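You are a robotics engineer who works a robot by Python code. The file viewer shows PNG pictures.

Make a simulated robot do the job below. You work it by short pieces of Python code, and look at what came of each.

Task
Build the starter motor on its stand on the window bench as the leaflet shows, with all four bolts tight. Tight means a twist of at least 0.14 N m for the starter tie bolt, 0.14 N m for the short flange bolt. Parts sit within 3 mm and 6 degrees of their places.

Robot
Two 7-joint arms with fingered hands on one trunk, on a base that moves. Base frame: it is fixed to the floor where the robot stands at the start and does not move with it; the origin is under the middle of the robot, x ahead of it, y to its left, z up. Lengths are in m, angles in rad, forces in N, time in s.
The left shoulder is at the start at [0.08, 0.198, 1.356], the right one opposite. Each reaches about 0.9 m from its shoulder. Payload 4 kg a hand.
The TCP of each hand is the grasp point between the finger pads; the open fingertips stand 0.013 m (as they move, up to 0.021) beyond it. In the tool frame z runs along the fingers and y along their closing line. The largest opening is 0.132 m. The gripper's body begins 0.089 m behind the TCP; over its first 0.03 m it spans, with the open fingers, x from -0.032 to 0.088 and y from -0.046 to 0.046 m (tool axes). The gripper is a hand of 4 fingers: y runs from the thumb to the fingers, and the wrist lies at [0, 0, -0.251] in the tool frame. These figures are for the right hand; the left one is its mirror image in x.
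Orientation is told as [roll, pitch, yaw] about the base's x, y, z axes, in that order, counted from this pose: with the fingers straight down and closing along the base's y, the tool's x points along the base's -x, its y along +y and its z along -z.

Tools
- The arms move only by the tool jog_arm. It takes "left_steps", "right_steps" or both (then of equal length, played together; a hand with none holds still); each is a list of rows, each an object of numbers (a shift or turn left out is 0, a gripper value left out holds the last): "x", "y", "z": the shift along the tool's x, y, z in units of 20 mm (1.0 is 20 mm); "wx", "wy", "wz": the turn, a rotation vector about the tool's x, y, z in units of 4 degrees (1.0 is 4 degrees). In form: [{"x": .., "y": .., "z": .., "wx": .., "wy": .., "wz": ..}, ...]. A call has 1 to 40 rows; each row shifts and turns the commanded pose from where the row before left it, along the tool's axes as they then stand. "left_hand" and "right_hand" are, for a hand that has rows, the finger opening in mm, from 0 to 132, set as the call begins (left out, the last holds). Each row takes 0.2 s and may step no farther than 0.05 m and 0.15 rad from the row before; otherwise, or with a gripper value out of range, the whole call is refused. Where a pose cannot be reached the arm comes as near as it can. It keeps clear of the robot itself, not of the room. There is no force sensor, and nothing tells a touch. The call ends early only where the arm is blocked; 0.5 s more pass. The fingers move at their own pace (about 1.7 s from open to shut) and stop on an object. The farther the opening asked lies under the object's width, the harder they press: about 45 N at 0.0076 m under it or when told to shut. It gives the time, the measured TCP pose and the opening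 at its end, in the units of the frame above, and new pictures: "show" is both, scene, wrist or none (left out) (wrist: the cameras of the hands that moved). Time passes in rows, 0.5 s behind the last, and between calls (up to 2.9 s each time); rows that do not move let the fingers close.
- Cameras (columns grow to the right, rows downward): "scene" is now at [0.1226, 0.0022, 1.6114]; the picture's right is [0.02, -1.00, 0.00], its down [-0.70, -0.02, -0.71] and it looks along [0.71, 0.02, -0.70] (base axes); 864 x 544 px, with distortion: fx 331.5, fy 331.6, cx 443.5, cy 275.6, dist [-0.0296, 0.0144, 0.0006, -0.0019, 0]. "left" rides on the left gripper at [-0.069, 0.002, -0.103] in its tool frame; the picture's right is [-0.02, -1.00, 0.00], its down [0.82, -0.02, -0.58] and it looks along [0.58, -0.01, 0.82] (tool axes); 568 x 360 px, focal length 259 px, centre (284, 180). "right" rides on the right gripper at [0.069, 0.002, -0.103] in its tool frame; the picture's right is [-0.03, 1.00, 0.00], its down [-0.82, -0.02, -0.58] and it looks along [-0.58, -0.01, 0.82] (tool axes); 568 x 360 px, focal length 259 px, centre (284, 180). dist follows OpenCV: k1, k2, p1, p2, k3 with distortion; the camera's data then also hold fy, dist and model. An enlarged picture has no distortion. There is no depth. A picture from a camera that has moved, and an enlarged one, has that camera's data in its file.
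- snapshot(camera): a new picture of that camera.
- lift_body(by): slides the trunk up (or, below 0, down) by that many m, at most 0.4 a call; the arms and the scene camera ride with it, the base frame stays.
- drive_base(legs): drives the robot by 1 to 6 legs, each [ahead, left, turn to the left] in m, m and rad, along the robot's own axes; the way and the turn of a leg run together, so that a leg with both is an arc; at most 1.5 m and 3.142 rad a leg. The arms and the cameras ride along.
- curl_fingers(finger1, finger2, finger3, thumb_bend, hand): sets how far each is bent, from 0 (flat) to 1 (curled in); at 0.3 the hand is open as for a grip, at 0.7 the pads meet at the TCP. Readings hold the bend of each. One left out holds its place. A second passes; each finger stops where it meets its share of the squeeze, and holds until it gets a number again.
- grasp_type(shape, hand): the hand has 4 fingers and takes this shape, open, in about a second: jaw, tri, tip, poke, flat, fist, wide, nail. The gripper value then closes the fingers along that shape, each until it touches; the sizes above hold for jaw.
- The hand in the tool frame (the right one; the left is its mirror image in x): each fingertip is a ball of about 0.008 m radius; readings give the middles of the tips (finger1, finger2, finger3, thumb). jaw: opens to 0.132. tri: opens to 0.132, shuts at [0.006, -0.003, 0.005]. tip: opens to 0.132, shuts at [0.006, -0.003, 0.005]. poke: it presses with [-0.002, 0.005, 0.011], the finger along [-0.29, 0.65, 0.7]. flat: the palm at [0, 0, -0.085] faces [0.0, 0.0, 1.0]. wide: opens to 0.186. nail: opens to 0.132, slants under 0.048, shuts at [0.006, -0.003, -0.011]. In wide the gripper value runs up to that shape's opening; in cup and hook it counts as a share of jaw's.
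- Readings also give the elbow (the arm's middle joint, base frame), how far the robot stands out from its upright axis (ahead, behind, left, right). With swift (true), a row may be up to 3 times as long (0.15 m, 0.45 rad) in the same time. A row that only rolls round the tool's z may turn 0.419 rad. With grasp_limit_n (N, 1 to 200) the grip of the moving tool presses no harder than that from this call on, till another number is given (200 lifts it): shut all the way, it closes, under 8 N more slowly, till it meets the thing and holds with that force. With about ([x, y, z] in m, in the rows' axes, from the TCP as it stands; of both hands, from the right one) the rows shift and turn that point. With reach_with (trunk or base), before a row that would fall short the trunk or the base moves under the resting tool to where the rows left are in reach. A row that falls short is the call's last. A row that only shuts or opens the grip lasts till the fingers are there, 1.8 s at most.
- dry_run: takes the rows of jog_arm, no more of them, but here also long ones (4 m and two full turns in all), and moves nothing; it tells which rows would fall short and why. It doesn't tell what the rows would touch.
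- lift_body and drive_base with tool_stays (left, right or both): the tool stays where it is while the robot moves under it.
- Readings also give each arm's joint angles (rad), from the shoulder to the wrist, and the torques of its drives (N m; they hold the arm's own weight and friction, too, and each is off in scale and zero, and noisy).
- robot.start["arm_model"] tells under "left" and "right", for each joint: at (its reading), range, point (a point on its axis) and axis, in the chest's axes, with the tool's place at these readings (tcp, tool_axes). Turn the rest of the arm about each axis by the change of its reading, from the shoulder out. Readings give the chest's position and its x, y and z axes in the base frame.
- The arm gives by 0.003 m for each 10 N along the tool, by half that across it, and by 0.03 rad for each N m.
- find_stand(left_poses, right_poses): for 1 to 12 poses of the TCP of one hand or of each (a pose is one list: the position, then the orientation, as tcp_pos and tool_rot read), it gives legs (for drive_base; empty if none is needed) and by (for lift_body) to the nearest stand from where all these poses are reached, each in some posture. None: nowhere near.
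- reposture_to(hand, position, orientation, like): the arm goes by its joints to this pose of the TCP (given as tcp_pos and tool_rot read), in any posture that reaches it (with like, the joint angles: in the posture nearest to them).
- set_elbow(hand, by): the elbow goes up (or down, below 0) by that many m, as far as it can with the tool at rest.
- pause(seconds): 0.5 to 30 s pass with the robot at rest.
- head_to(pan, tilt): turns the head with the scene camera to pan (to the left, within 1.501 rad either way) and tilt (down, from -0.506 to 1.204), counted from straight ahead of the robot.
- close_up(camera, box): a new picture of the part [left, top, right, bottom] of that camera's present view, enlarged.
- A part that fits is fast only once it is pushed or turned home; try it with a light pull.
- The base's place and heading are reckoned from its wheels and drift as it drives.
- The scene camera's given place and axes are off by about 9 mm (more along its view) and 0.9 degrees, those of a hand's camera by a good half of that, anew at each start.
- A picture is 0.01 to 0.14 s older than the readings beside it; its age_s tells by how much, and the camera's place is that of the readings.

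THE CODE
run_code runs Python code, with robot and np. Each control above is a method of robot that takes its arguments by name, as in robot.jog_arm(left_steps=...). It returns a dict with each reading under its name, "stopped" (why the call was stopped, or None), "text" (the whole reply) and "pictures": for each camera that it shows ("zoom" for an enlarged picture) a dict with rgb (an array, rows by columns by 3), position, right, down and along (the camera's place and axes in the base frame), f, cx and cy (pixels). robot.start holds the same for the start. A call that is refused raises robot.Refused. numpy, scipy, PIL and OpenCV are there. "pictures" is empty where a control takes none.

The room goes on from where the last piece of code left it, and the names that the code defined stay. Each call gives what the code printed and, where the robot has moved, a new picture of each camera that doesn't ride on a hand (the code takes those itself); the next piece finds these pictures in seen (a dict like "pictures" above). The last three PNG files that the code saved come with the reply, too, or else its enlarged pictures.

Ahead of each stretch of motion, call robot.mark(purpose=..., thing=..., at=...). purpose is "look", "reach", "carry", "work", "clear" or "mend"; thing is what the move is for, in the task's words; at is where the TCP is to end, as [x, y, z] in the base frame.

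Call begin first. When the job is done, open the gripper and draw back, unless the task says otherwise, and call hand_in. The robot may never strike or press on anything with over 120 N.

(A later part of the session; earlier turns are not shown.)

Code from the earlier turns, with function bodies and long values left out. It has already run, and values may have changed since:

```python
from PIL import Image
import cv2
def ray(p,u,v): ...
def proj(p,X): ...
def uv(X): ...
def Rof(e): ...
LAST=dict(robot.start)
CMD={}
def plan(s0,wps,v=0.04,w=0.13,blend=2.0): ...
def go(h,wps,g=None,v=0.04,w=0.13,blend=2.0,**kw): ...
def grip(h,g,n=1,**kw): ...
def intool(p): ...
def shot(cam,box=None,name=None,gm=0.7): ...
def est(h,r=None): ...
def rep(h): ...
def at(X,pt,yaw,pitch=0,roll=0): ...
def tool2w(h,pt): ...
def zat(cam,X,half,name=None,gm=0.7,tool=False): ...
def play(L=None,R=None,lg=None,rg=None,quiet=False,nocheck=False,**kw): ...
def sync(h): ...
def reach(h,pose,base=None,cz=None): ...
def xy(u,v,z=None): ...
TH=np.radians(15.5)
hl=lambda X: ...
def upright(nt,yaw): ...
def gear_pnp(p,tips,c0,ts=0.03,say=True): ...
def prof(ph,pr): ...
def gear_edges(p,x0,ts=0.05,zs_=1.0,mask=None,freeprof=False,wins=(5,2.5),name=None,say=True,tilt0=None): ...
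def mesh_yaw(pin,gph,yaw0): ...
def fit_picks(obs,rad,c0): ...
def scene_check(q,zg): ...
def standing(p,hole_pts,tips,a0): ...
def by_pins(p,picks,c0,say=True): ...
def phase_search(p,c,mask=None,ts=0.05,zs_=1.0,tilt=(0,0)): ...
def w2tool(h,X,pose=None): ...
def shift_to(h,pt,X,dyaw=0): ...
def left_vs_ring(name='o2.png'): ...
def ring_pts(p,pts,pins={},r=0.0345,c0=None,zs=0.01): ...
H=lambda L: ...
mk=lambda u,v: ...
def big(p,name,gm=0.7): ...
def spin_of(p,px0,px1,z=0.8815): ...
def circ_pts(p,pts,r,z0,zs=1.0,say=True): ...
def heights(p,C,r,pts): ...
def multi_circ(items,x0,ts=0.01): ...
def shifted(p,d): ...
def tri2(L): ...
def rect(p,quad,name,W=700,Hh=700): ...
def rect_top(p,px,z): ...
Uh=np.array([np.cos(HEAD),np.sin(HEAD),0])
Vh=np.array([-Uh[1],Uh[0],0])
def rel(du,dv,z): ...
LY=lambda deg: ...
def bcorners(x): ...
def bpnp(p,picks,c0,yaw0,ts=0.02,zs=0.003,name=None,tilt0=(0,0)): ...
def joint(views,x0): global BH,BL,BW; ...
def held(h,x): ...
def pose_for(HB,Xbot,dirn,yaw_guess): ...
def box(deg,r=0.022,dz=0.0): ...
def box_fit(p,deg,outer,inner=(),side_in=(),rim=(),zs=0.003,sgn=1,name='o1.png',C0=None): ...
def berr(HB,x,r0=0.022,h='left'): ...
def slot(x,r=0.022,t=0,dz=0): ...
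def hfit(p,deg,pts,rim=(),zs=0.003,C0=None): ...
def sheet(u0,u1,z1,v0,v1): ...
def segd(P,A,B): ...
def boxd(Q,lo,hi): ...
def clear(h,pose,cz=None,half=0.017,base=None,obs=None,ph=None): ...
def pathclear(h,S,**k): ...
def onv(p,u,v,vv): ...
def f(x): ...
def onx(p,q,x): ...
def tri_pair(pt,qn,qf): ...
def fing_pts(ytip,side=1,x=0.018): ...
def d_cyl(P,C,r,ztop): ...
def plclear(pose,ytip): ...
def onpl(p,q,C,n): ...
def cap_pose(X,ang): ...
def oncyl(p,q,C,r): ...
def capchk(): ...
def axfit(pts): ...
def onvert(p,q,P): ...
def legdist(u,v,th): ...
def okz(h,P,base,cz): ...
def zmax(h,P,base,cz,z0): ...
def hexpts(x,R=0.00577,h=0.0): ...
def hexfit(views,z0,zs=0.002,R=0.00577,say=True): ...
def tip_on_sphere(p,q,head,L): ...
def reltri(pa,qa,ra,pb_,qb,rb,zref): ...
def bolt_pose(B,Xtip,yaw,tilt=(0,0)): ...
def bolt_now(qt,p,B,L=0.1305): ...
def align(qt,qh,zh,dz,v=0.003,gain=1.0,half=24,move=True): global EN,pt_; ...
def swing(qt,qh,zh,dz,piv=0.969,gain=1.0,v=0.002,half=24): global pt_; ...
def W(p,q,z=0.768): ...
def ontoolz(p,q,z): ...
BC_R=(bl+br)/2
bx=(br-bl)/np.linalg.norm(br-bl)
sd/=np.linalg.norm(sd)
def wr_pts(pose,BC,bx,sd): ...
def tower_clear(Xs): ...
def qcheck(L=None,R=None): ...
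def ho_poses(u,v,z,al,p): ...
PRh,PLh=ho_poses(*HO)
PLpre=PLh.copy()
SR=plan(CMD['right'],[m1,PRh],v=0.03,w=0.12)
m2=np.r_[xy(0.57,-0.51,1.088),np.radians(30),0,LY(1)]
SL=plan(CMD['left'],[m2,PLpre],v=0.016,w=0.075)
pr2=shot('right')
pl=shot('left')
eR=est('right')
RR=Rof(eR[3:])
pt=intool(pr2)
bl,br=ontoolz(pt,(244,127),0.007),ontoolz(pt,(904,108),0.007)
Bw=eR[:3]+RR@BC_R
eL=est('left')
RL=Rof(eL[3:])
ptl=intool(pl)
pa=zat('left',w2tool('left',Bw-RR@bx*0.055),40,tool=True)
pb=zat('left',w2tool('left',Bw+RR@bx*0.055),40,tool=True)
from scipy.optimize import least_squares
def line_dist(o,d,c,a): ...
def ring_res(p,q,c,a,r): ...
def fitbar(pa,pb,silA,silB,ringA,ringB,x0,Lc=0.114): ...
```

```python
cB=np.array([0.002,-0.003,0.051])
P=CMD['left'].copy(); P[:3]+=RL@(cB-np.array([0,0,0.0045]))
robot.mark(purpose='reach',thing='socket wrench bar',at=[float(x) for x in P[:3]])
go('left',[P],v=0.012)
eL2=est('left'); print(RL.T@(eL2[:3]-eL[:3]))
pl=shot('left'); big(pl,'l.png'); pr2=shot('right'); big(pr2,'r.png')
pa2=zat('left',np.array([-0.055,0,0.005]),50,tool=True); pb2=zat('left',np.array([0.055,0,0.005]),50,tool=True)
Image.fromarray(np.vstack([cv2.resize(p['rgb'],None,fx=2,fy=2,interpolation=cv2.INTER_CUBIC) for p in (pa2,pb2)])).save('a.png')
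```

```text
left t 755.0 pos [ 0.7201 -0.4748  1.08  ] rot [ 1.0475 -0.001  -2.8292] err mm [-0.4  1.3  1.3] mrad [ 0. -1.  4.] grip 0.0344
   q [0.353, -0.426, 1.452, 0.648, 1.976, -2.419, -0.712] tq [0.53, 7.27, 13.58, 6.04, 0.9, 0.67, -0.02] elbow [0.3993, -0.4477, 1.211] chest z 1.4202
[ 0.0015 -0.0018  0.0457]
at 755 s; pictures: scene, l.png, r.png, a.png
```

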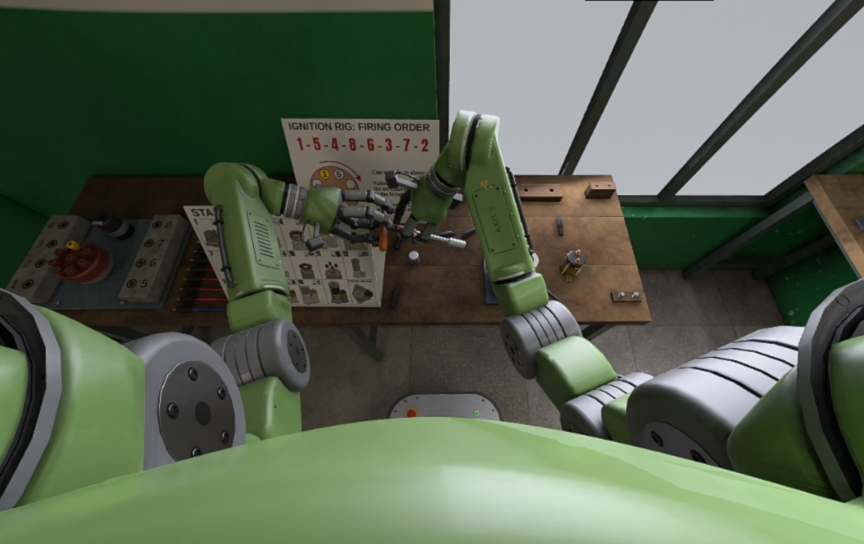

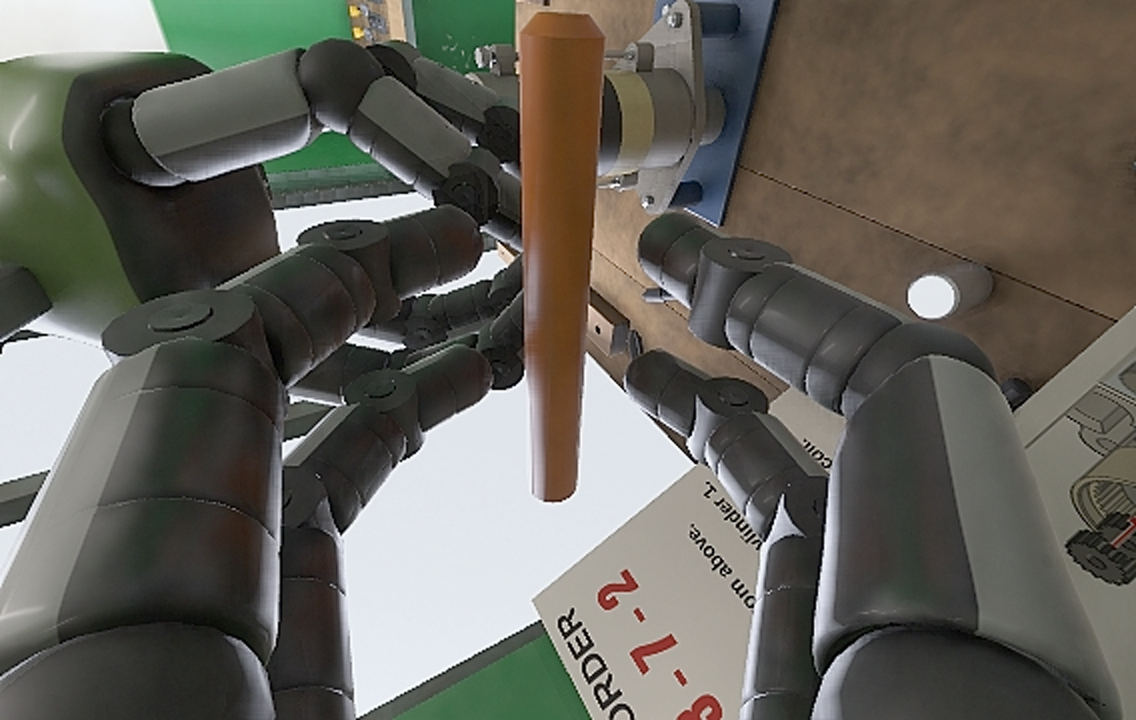

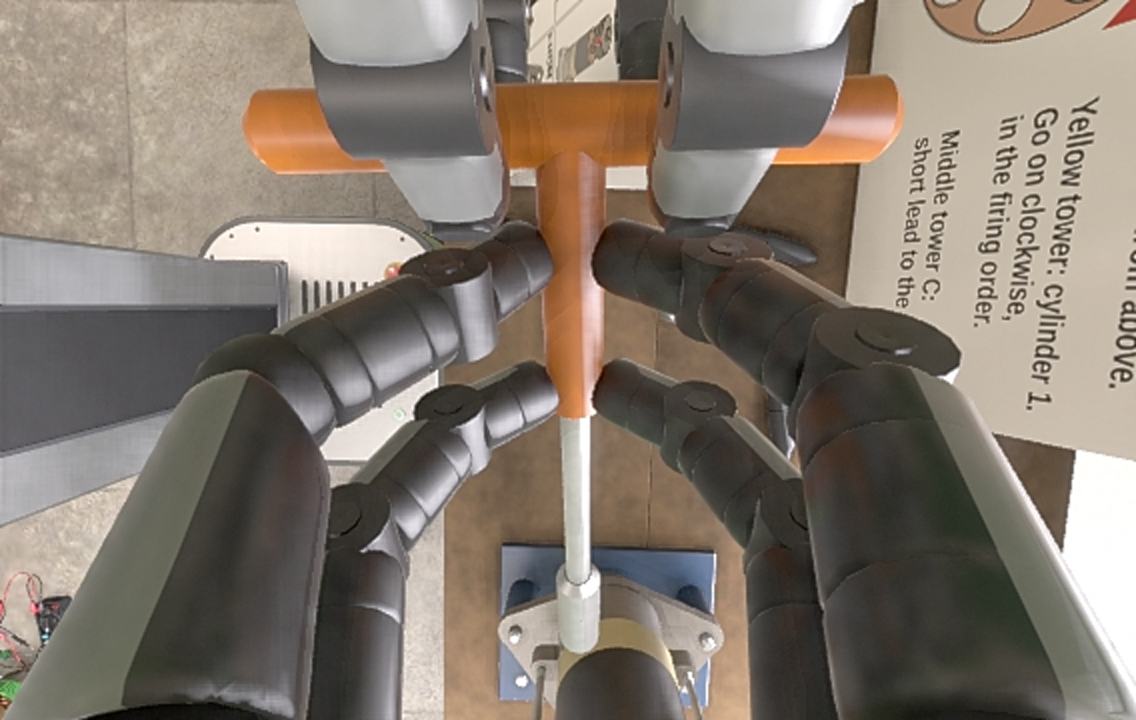

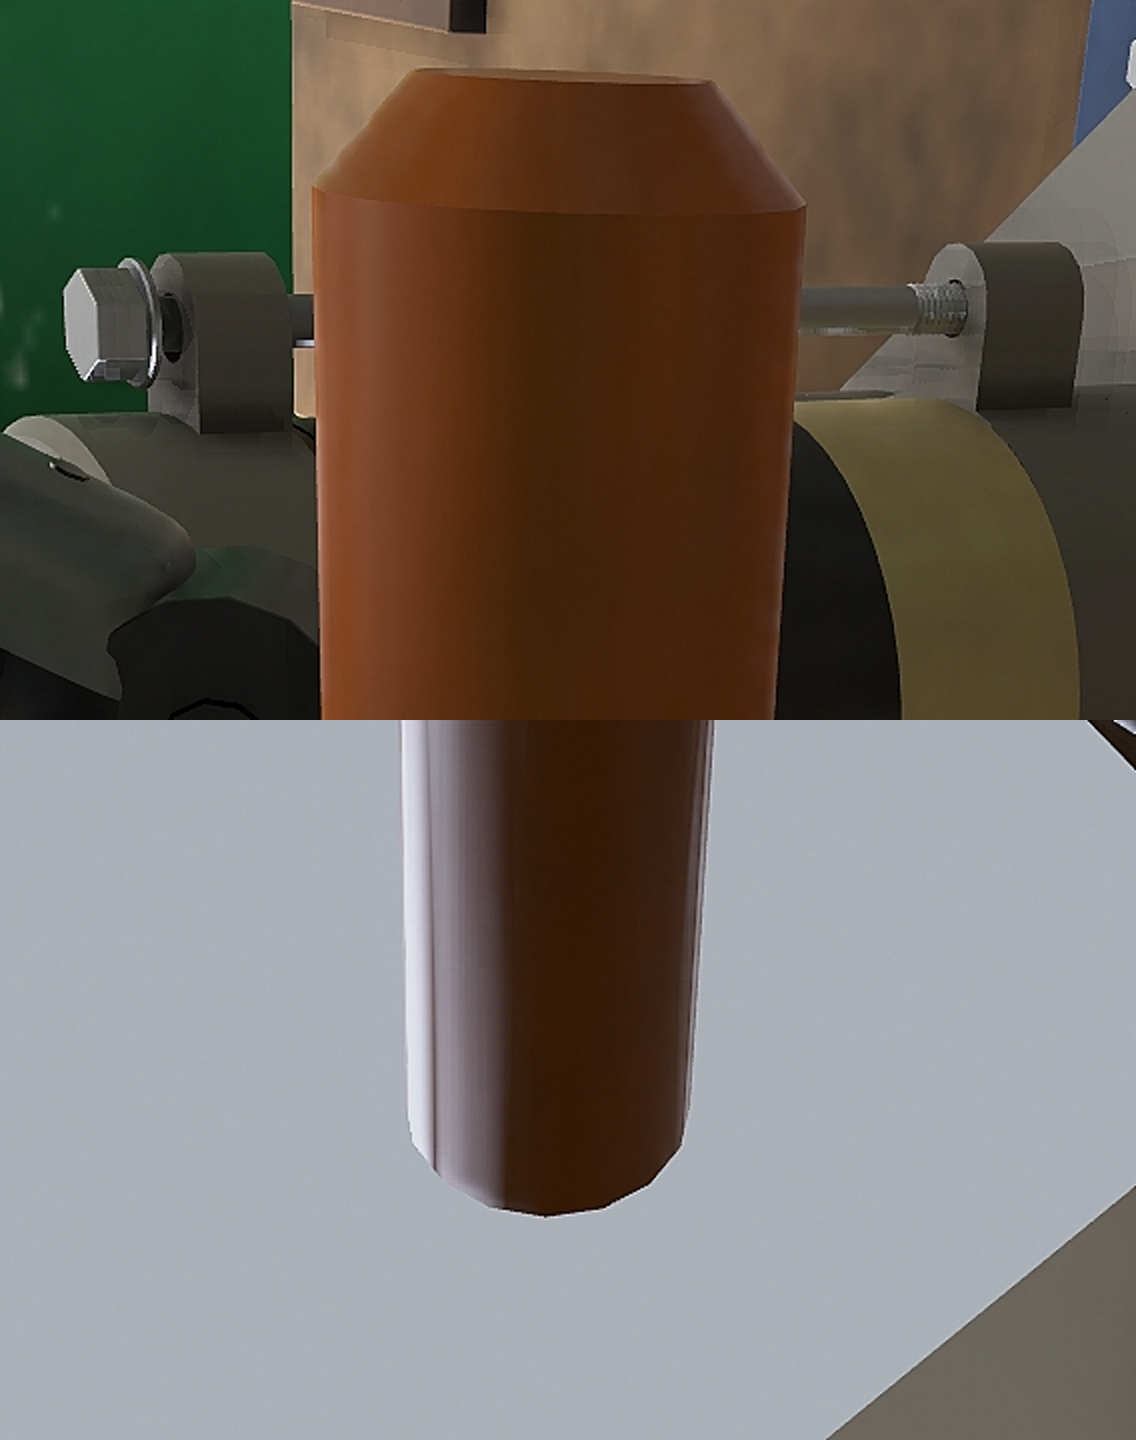

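```python
for Lc in (0.112,0.114,0.116):
    print(fitbar(pa2,pb2,[(313,205),(806,220),(322,715),(774,715)],[(400,5),(715,5),(408,380),(691,380)],[(440,210),(600,214),(720,213)],[(490,486),(547,497),(606,487),(650,464)],np.array([0.002,-0.001,0.005,0,0,0.008]),Lc))
print(LAST['left_fingertips']); rep('right')
print(w2tool('left',tool2w('right',BC_R)))
```

```text
(array([0.0002, 0.0005, 0.0046, 0.0055, 0.0024, 0.0074]), array([-0.01,  0.03,  0.02,  0.  ,  0.01, -0.01, -0.03, -0.02,  0.08,  0.09,  0.17,  0.01,  0.03,  0.02,  0.01,  0.02]))
(array([0.0013, 0.0005, 0.0064, 0.0055, 0.0025, 0.0075]), array([-0.01,  0.03,  0.02,  0.  ,  0.01, -0.01, -0.03, -0.02,  0.09,  0.09,  0.18,  0.01,  0.03,  0.02,  0.01,  0.02]))
(array([0.0024, 0.0005, 0.0083, 0.0055, 0.0025, 0.0076]), array([-0.01,  0.03,  0.02,  0.  ,  0.01, -0.01, -0.03, -0.02,  0.09,  0.09,  0.18,  0.01,  0.03,  0.02,  0.01,  0.02]))
[[-0.0177, 0.0248, 0.0049], [0.0175, 0.0259, 0.0048], [0.0189, -0.0253, 0.005], [-0.0182, -0.0248, 0.0051]]
right t 755.0 pos [ 0.7321 -0.5183  1.064 ] rot [ 0.0003  0.5172 -1.2648] err mm [-0.1  3.   0.8] mrad [ 0. -6.  1.] grip 0.0093
   q [-0.36, 0.021, 0.688, 1.433, 2.7, 2.471, 2.737] tq [-0.76, 11.28, 11.95, 5.62, 0.62, 0.32, -0.01] elbow [0.5409, -0.798, 1.1501] chest z 1.4202
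[-0.0014  0.0015  0.0014]
at 755 s; pictures: none, as the robot has not moved
```

```python
HO_R=CMD['right'].copy(); HO_L=CMD['left'].copy(); HO_Re=est('right').copy(); HO_Le=est('left').copy()
robot.mark(purpose='reach',thing='socket wrench bar',at=[float(x) for x in CMD['left'][:3]])
grip('left',3,n=4,grasp_limit_n=45)
print(LAST['left_fingertips'],LAST['right_fingertips'])
pl=shot('left'); big(pl,'l.png'); pr2=shot('right'); big(pr2,'r.png')
```

```text
left t 756.8 pos [ 0.7203 -0.4751  1.0796] rot [ 1.0488 -0.0009 -2.829 ] err mm [-0.1  0.9  0.9] mrad [ 2. -1.  4.] grip 0.0118
   q [0.353, -0.426, 1.45, 0.648, 1.976, -2.416, -0.716] tq [1.66, 8.05, 13.68, 6.65, 0.77, 0.58, 0.04] elbow [0.3993, -0.4477, 1.211] chest z 1.4202
[[-0.0178, 0.0117, 0.0036], [0.018, 0.0122, 0.0039], [0.0185, -0.0102, 0.0044], [-0.0183, -0.0108, 0.0028]] [[0.0183, 0.0109, 0.0038], [-0.0178, 0.0112, 0.0059], [-0.0181, -0.011, 0.0049], [0.0192, -0.0107, 0.0043]]
at 757 s; pictures: scene, l.png, r.png
```

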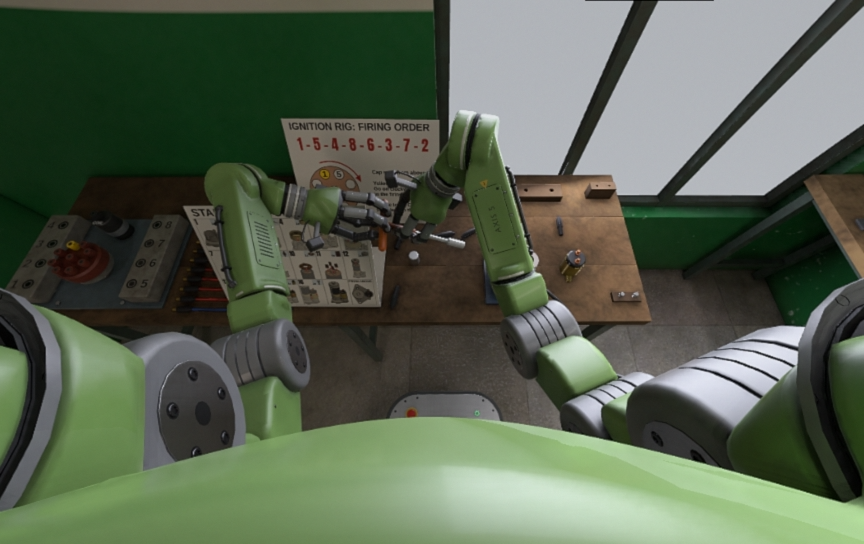

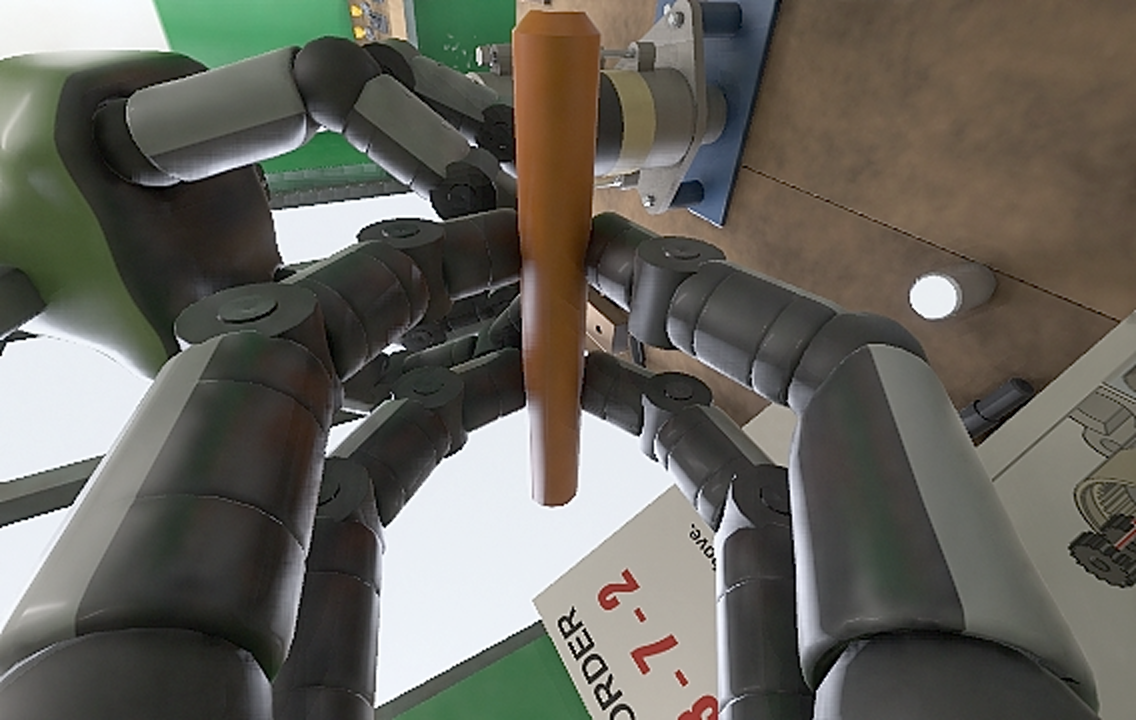

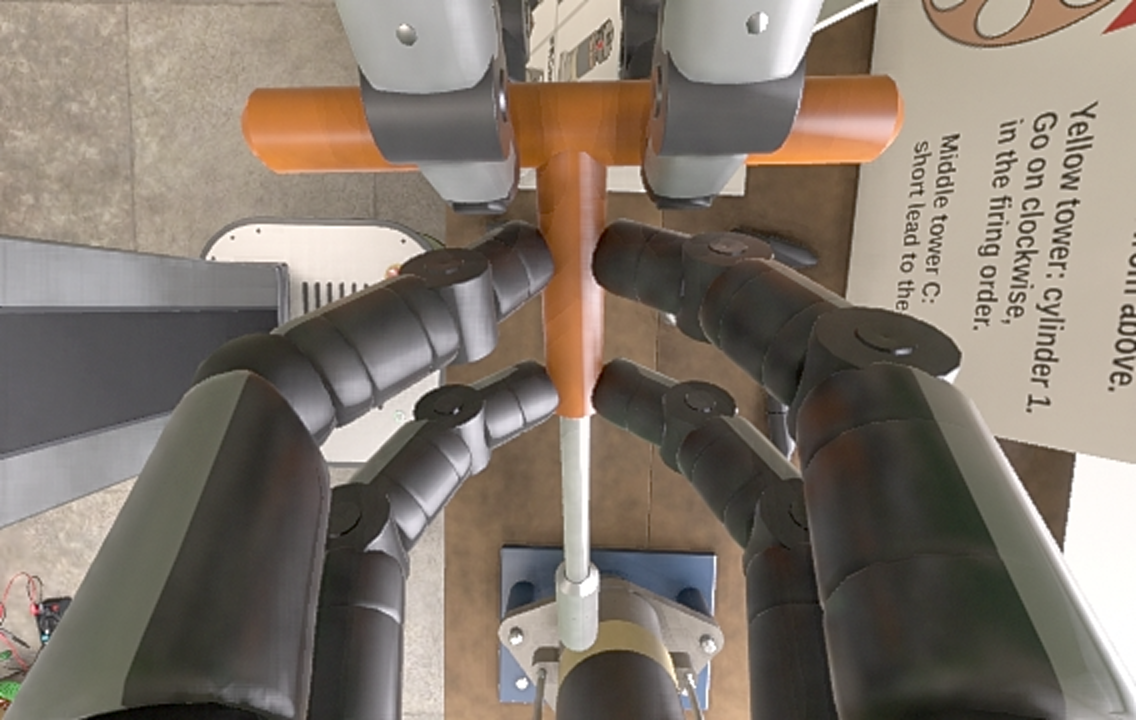

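```python
sync('right'); 
def obs_pose(target,dist,elev,facing,pitch,h='right'):
    d=np.cos(np.radians(elev))*(np.cos(np.radians(facing))*Uh+np.sin(np.radians(facing))*Vh)-np.array([0,0,np.sin(np.radians(elev))])
    return at(np.asarray(target)-dist*d,[0.069,0.002,-0.103],TH+np.radians(facing),pitch=np.radians(pitch))
TGT=xy(0.596,-0.925,0.985)
RR=Rof(CMD['right'][3:])
r1=CMD['right'].copy(); r1[:3]+=RR@np.array([-0.018,0,-0.045])
for dist,elev,facing,pitch in [(0.25,30,90,-20),(0.25,30,90,-30),(0.25,25,90,-35),(0.25,30,75,-25),(0.26,25,90,-25)]:
    PO=obs_pose(TGT,dist,elev,facing,pitch)
    r2=np.r_[xy(0.60,-0.86,1.11),0,np.radians(10),TH-np.radians(30)]
    r3=np.r_[xy(0.60,-1.01,1.09),0,np.radians(-5),TH+np.radians(45)]
    S=plan(CMD['right'],[(r1,0.02),r2,r3,PO],v=0.04,w=0.14)
    ok,t=qcheck(R=S)
    print(dist,elev,facing,pitch,uv(PO[:3]),reach('right',PO),len(S),ok,t[:130])
```

```text
0.25 30 90 -20 [ 0.5986 -1.0414  1.0368] (-21, np.float64(0.454), (0, 14)) 28 True 
0.25 30 90 -30 [ 0.5986 -1.0302  1.0553] (-24, np.float64(0.465), (-3, 10)) 29 True 
0.25 25 90 -35 [ 0.5986 -1.036   1.0459] (-27, np.float64(0.476), (-5, 7)) 29 True 
0.25 30 75 -25 [ 0.5699 -1.0323  1.0458] (-25, np.float64(0.405), (6, 18)) 27 True 
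0.26 25 90 -25 [ 0.5986 -1.0546  1.0307] (-25, np.float64(0.467), (-4, 11)) 28 True
at 757 s; pictures: scene
```

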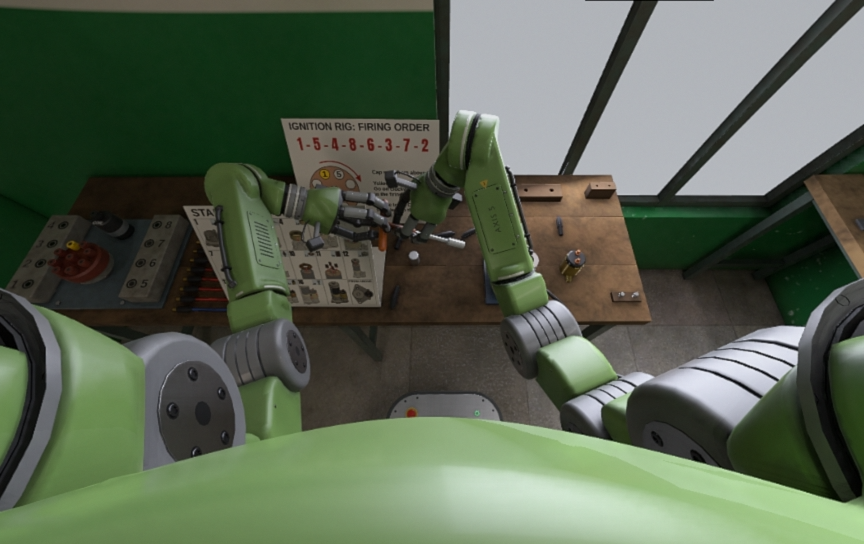

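```python
PO=obs_pose(TGT,0.245,27,90,-28)
r2=np.r_[xy(0.60,-0.86,1.115),0,np.radians(10),TH-np.radians(25)]
r3=np.r_[xy(0.60,-1.01,1.095),0,np.radians(-8),TH+np.radians(50)]
S=np.vstack([CMD['right'],CMD['right'],plan(CMD['right'],[(r1,0.02),r2,r3,PO],v=0.04,w=0.14)])
print(uv(PO[:3]),len(S))
robot.mark(purpose='clear',thing='socket wrench (left hand has it)',at=[float(x) for x in PO[:3]])
play(R=S,rg=100); sync('left'); rep('left')
pr=shot('right'); big(pr,'r.png'); pl=shot('left'); big(pl,'l.png')
print(LAST['left_fingertips'])
```

```text
[ 0.5986 -1.034   1.0377] 30
right t 765.6 pos [ 0.8527 -0.8384  1.0368] rot [-0.0027 -0.4914  1.8404] err mm [-0.4 -2.  -0.8] mrad [-3. -3. -1.] grip 0.0995
   q [0.422, -0.127, 1.452, 0.45, 2.615, 2.532, -1.293] tq [-0.88, 9.88, 13.19, 5.1, 0.45, 0.47, 0.09] elbow [0.5797, -0.9038, 1.2311] chest z 1.4051
left t 765.6 pos [ 0.7202 -0.476   1.0796] rot [ 1.0447 -0.0021 -2.8284] err mm [0. 0. 0.] mrad [0. 0. 0.] grip 0.0119
   q [0.353, -0.449, 1.553, 0.571, 1.977, -2.421, -0.71] tq [0.13, 8.52, 14.28, 6.17, 1.29, 0.87, 0.1] elbow [0.3993, -0.4477, 1.211] chest z 1.4051
[[-0.0178, 0.0117, 0.0036], [0.018, 0.0122, 0.0039], [0.0185, -0.0102, 0.0044], [-0.0183, -0.0108, 0.0028]]
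at 766 s; pictures: scene, r.png, l.png
```

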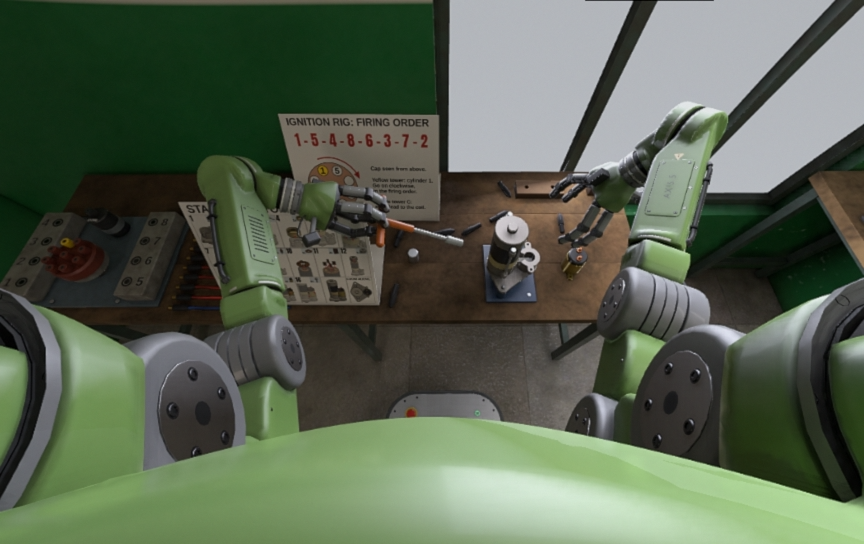

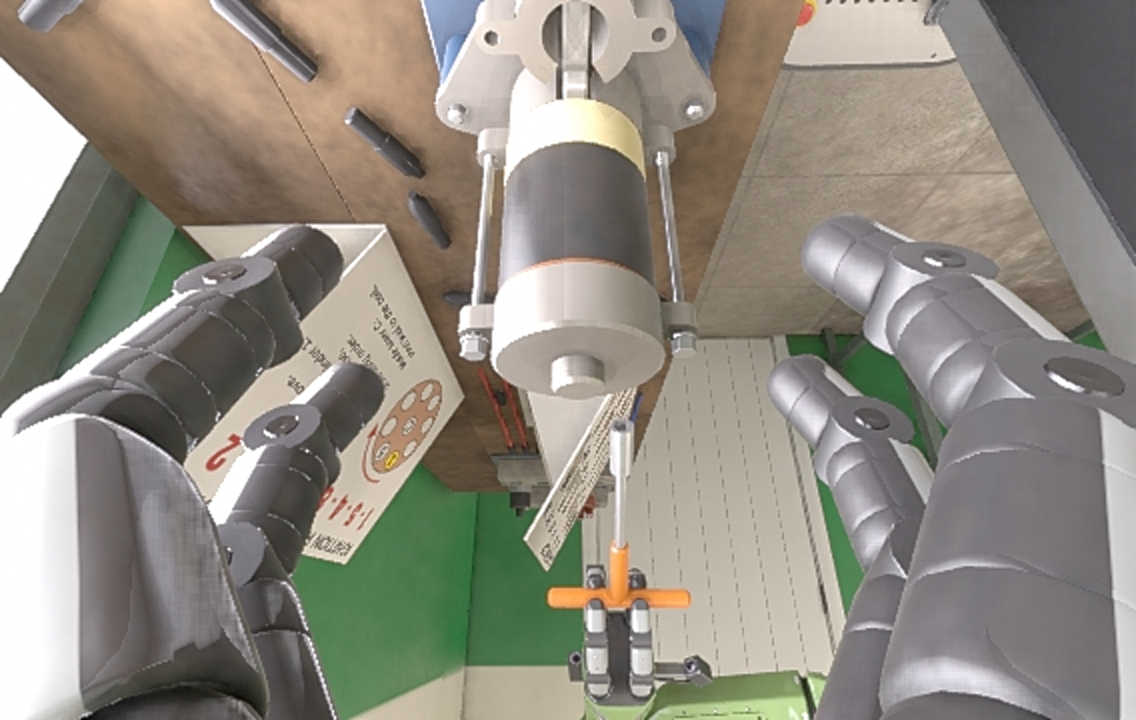

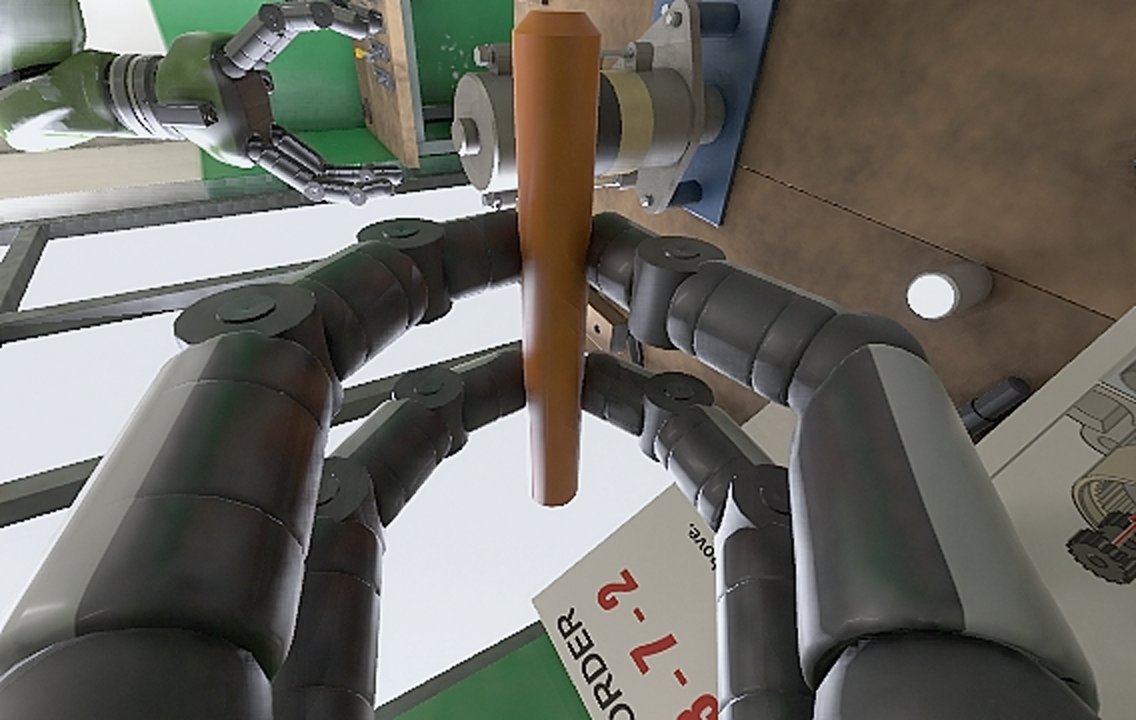

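```python
def zpx(cam,q,half):
    (u,v),=H([q]); w,h=(864,544) if cam=='scene' else (568,360); hh=half*h/w
    return shot(cam,[u-half,v-hh,u+half,v+hh])
pS=zpx('right',(622,440),24); big(pS,'a.png')
pN=zpx('right',(683,335),24); big(pN,'b.png')
pF=zpx('right',(474,338),24); big(pF,'c.png')
```

```text
at 766 s; pictures: a.png, b.png, c.png
```

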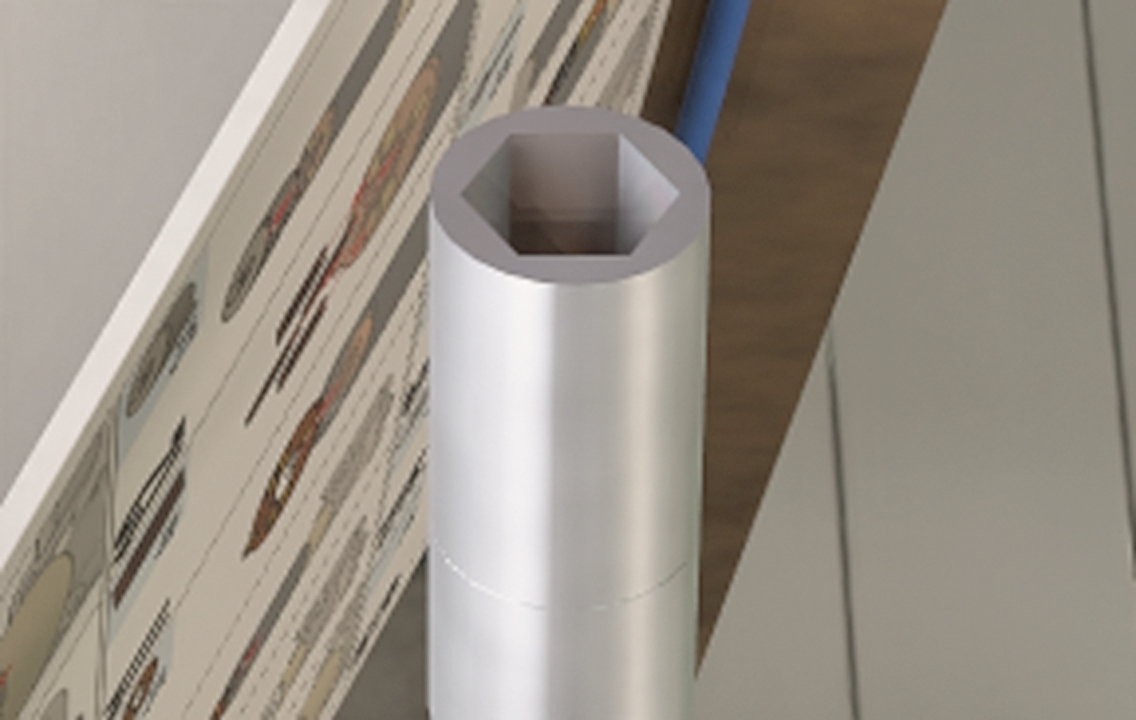

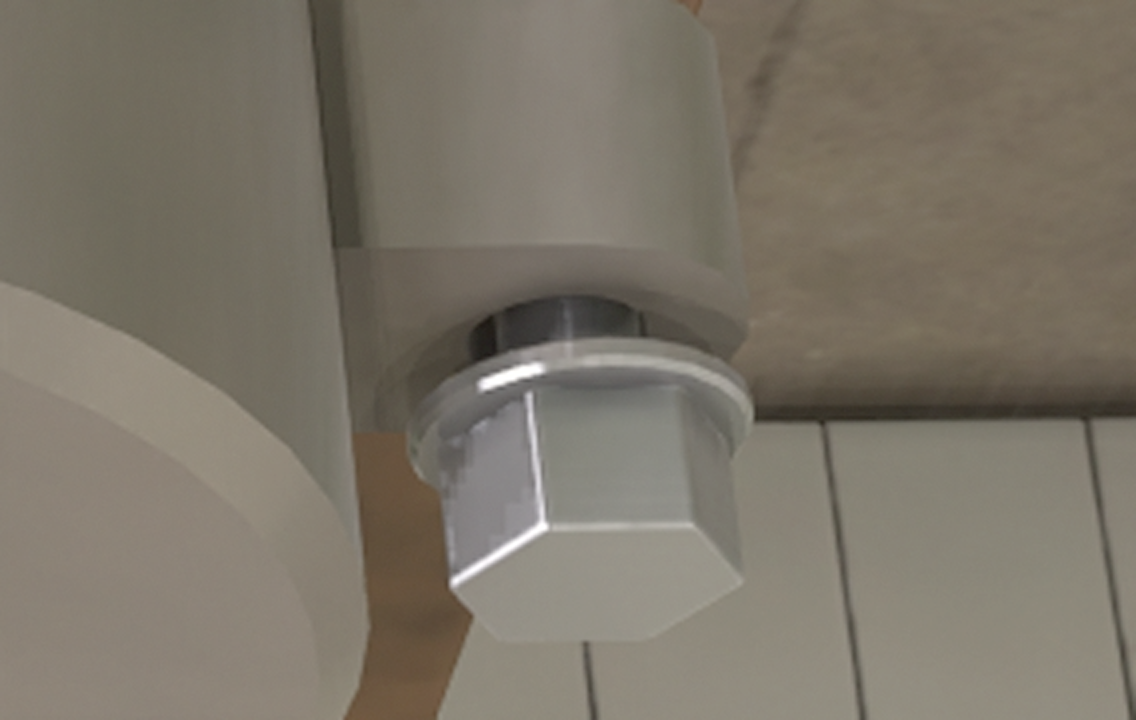

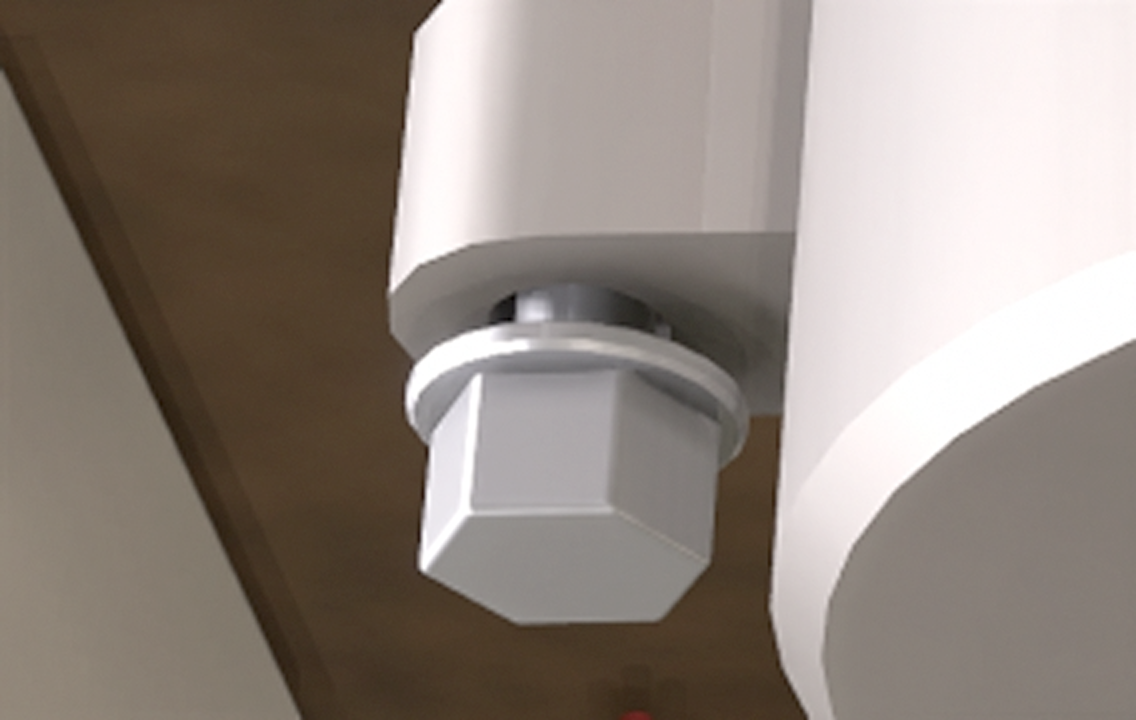

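```python
psT=zat('scene',xy(0.596,-0.925,0.985),40); big(psT,'a.png')
psS=zat('scene',tool2w('left',[0,0,0.19]),40); big(psS,'b.png')
```

```text
at 766 s; pictures: a.png, b.png
```

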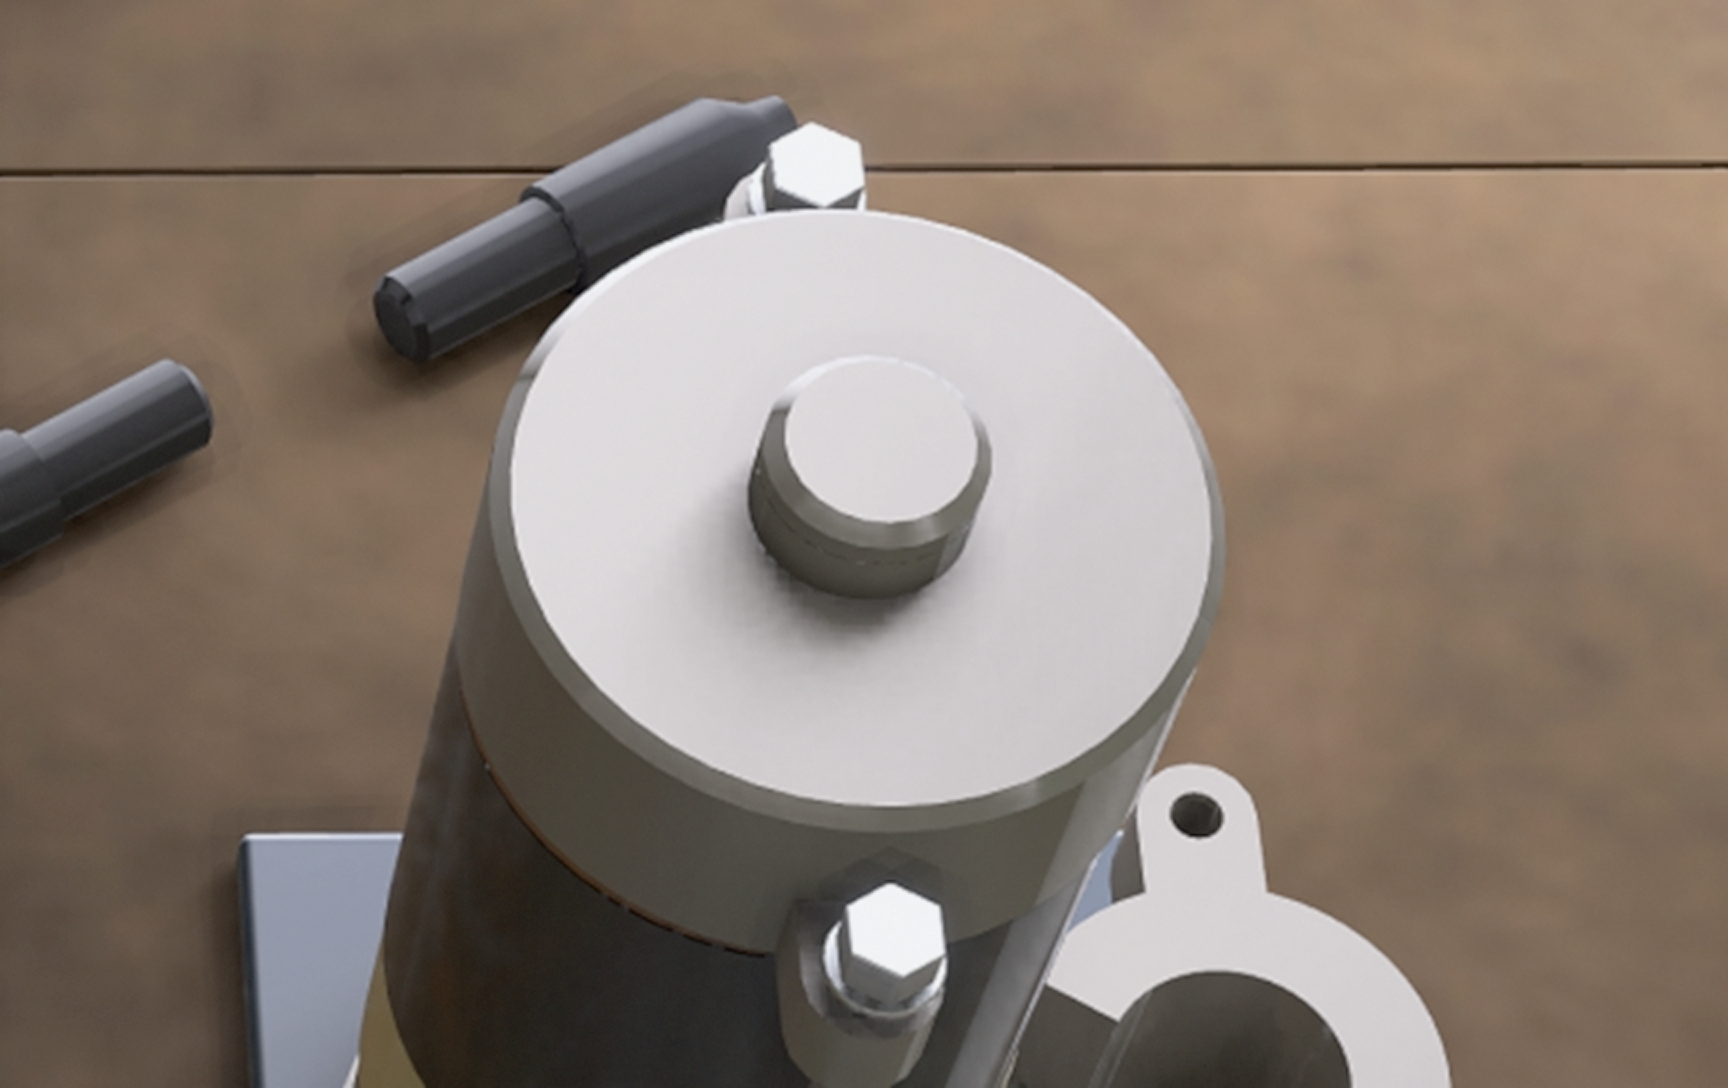

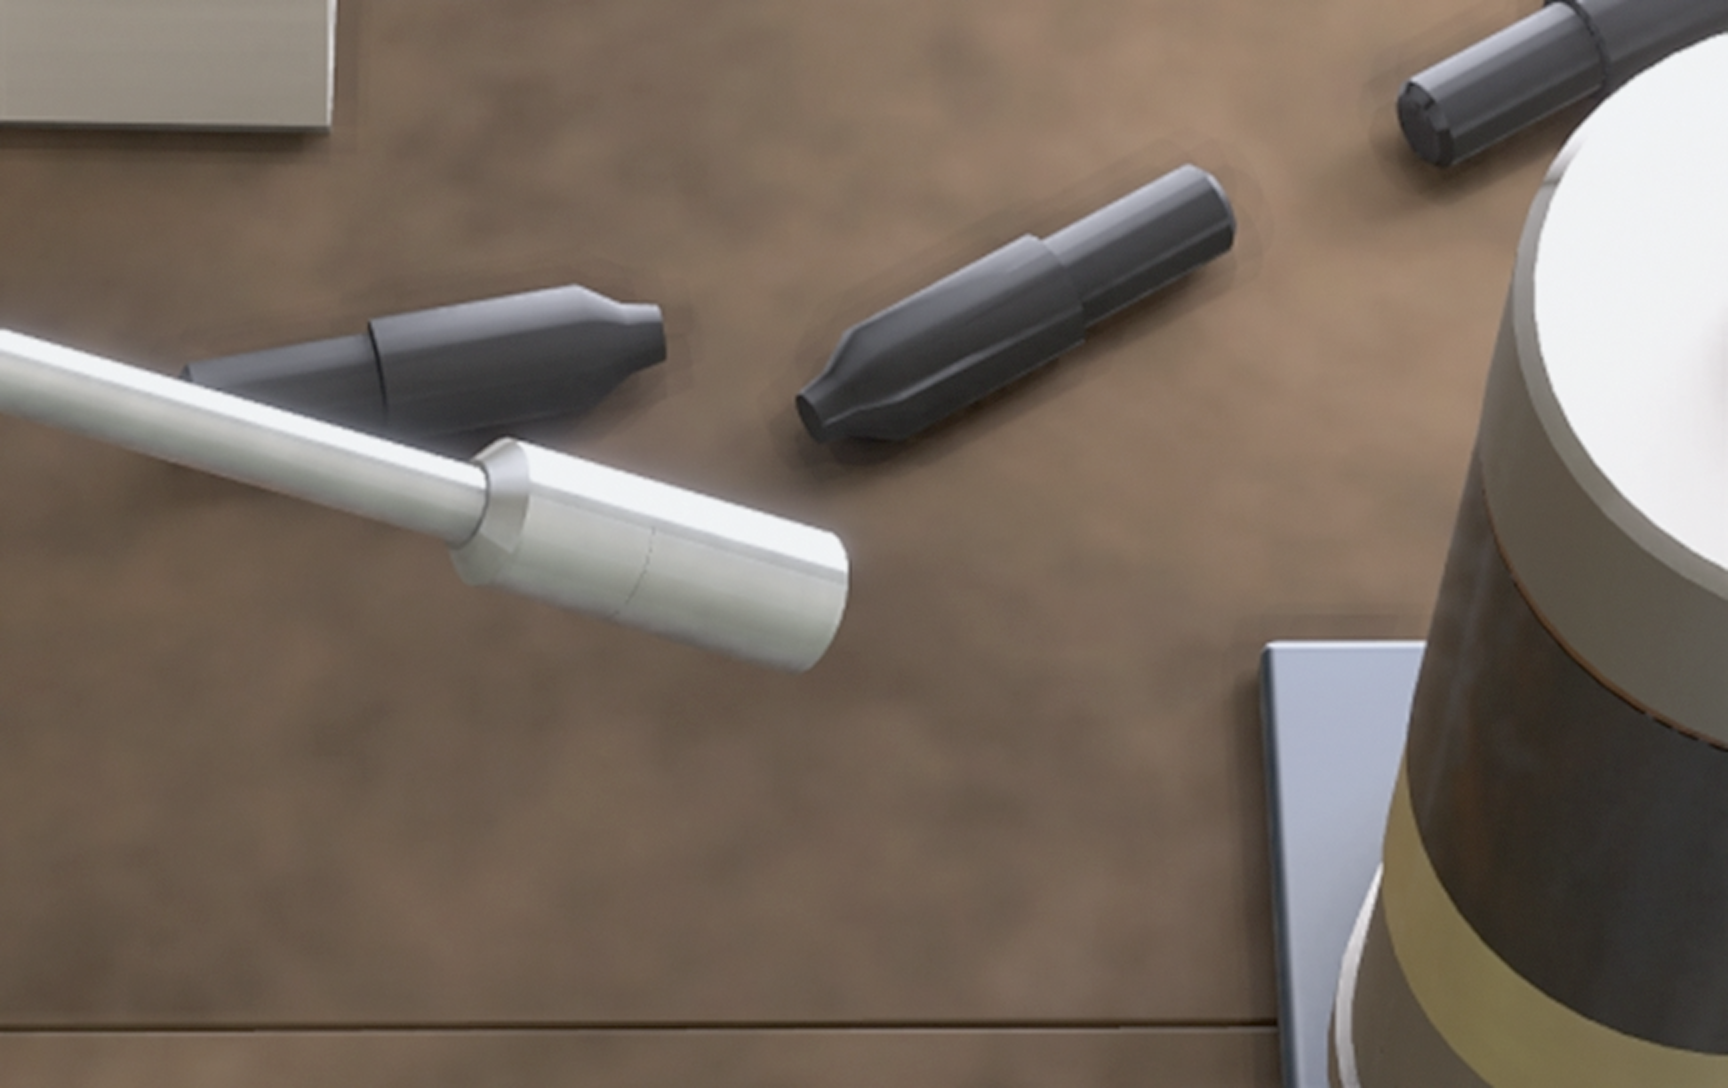

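```python
def tri2(pa,qa,pb,qb,say=True):
    o1,d1=ray(pa,*H([qa])[0]); o2,d2=ray(pb,*H([qb])[0])
    t=np.linalg.lstsq(np.c_[d1,-d2],o2-o1,rcond=None)[0]; P1=o1+t[0]*d1; P2=o2+t[1]*d2
    if say: print(uv(P1),uv(P2),'miss',round(np.linalg.norm(P1-P2)*1000,1))
    return P1,P2
hn=[(452,584),(546,526),(693,524),(742,582),(648,639),(499,641)]
hf=[(420,568),(470,511),(612,507),(709,561),(660,620),(518,623)]
sn=[(890,882),(939,906),(945,953),(901,978),(850,954),(846,907)]
sf=[(812,122),(859,142),(863,185),(820,207),(772,187),(769,144)]
N1,N2=tri2(pN,np.mean(hn,0),psT,np.mean(sn,0)); F1,F2=tri2(pF,np.mean(hf,0),psT,np.mean(sf,0))
xn=hexfit([(pN,hn)],N1[2],0.0005); xf=hexfit([(pF,hf)],F1[2],0.0005)
hexfit([(psT,sn)],N2[2],0.0005); hexfit([(psT,sf)],F2[2],0.0005)
print('size-based'); hexfit([(pN,hn)],N1[2],1); hexfit([(pF,hf)],F1[2],1)
S1,S2=tri2(pS,(571,194),psS,(818,602))
print('socket in left tool',w2tool('left',S1),w2tool('left',S2))
o,d=ray(pS,*H([(431,194)])[0]); o,d2=ray(pS,*H([(711,194)])[0]); print('socket dia',np.linalg.norm(d-d2)*np.linalg.norm(S1-o))
```

```text
[ 0.5478 -0.9261  0.9838] [ 0.5496 -0.9253  0.9846] miss 2.2
[ 0.6453 -0.9256  0.983 ] [ 0.6461 -0.9255  0.9835] miss 1.0
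hex [ 0.7747 -0.7448  0.9832] [ 0.5475 -0.9247] corner dir 59.2 res 0.12
hex [ 0.8691 -0.7182  0.9824] [ 0.6455 -0.9243] corner dir 0.6 res 0.18
hex [ 0.777  -0.7448  0.9845] [ 0.5497 -0.9253] corner dir 0.5 res 0.14
hex [ 0.87   -0.7191  0.9835] [ 0.6462 -0.9255] corner dir 0.3 res 0.15
size-based
hex [ 0.7731 -0.7419  0.9815] [ 0.5467 -0.9215] corner dir 59.2 res 0.12
hex [ 0.8689 -0.7152  0.9808] [ 0.6462 -0.9214] corner dir 0.6 res 0.14
[ 0.5683 -0.8115  0.9788] [ 0.5693 -0.8112  0.9794] miss 1.1
socket in left tool [-0.0052 -0.0067  0.1892] [-0.0042 -0.0063  0.1888]
socket dia 0.015600247292546492
at 766 s; pictures: none, as the robot has not moved
```

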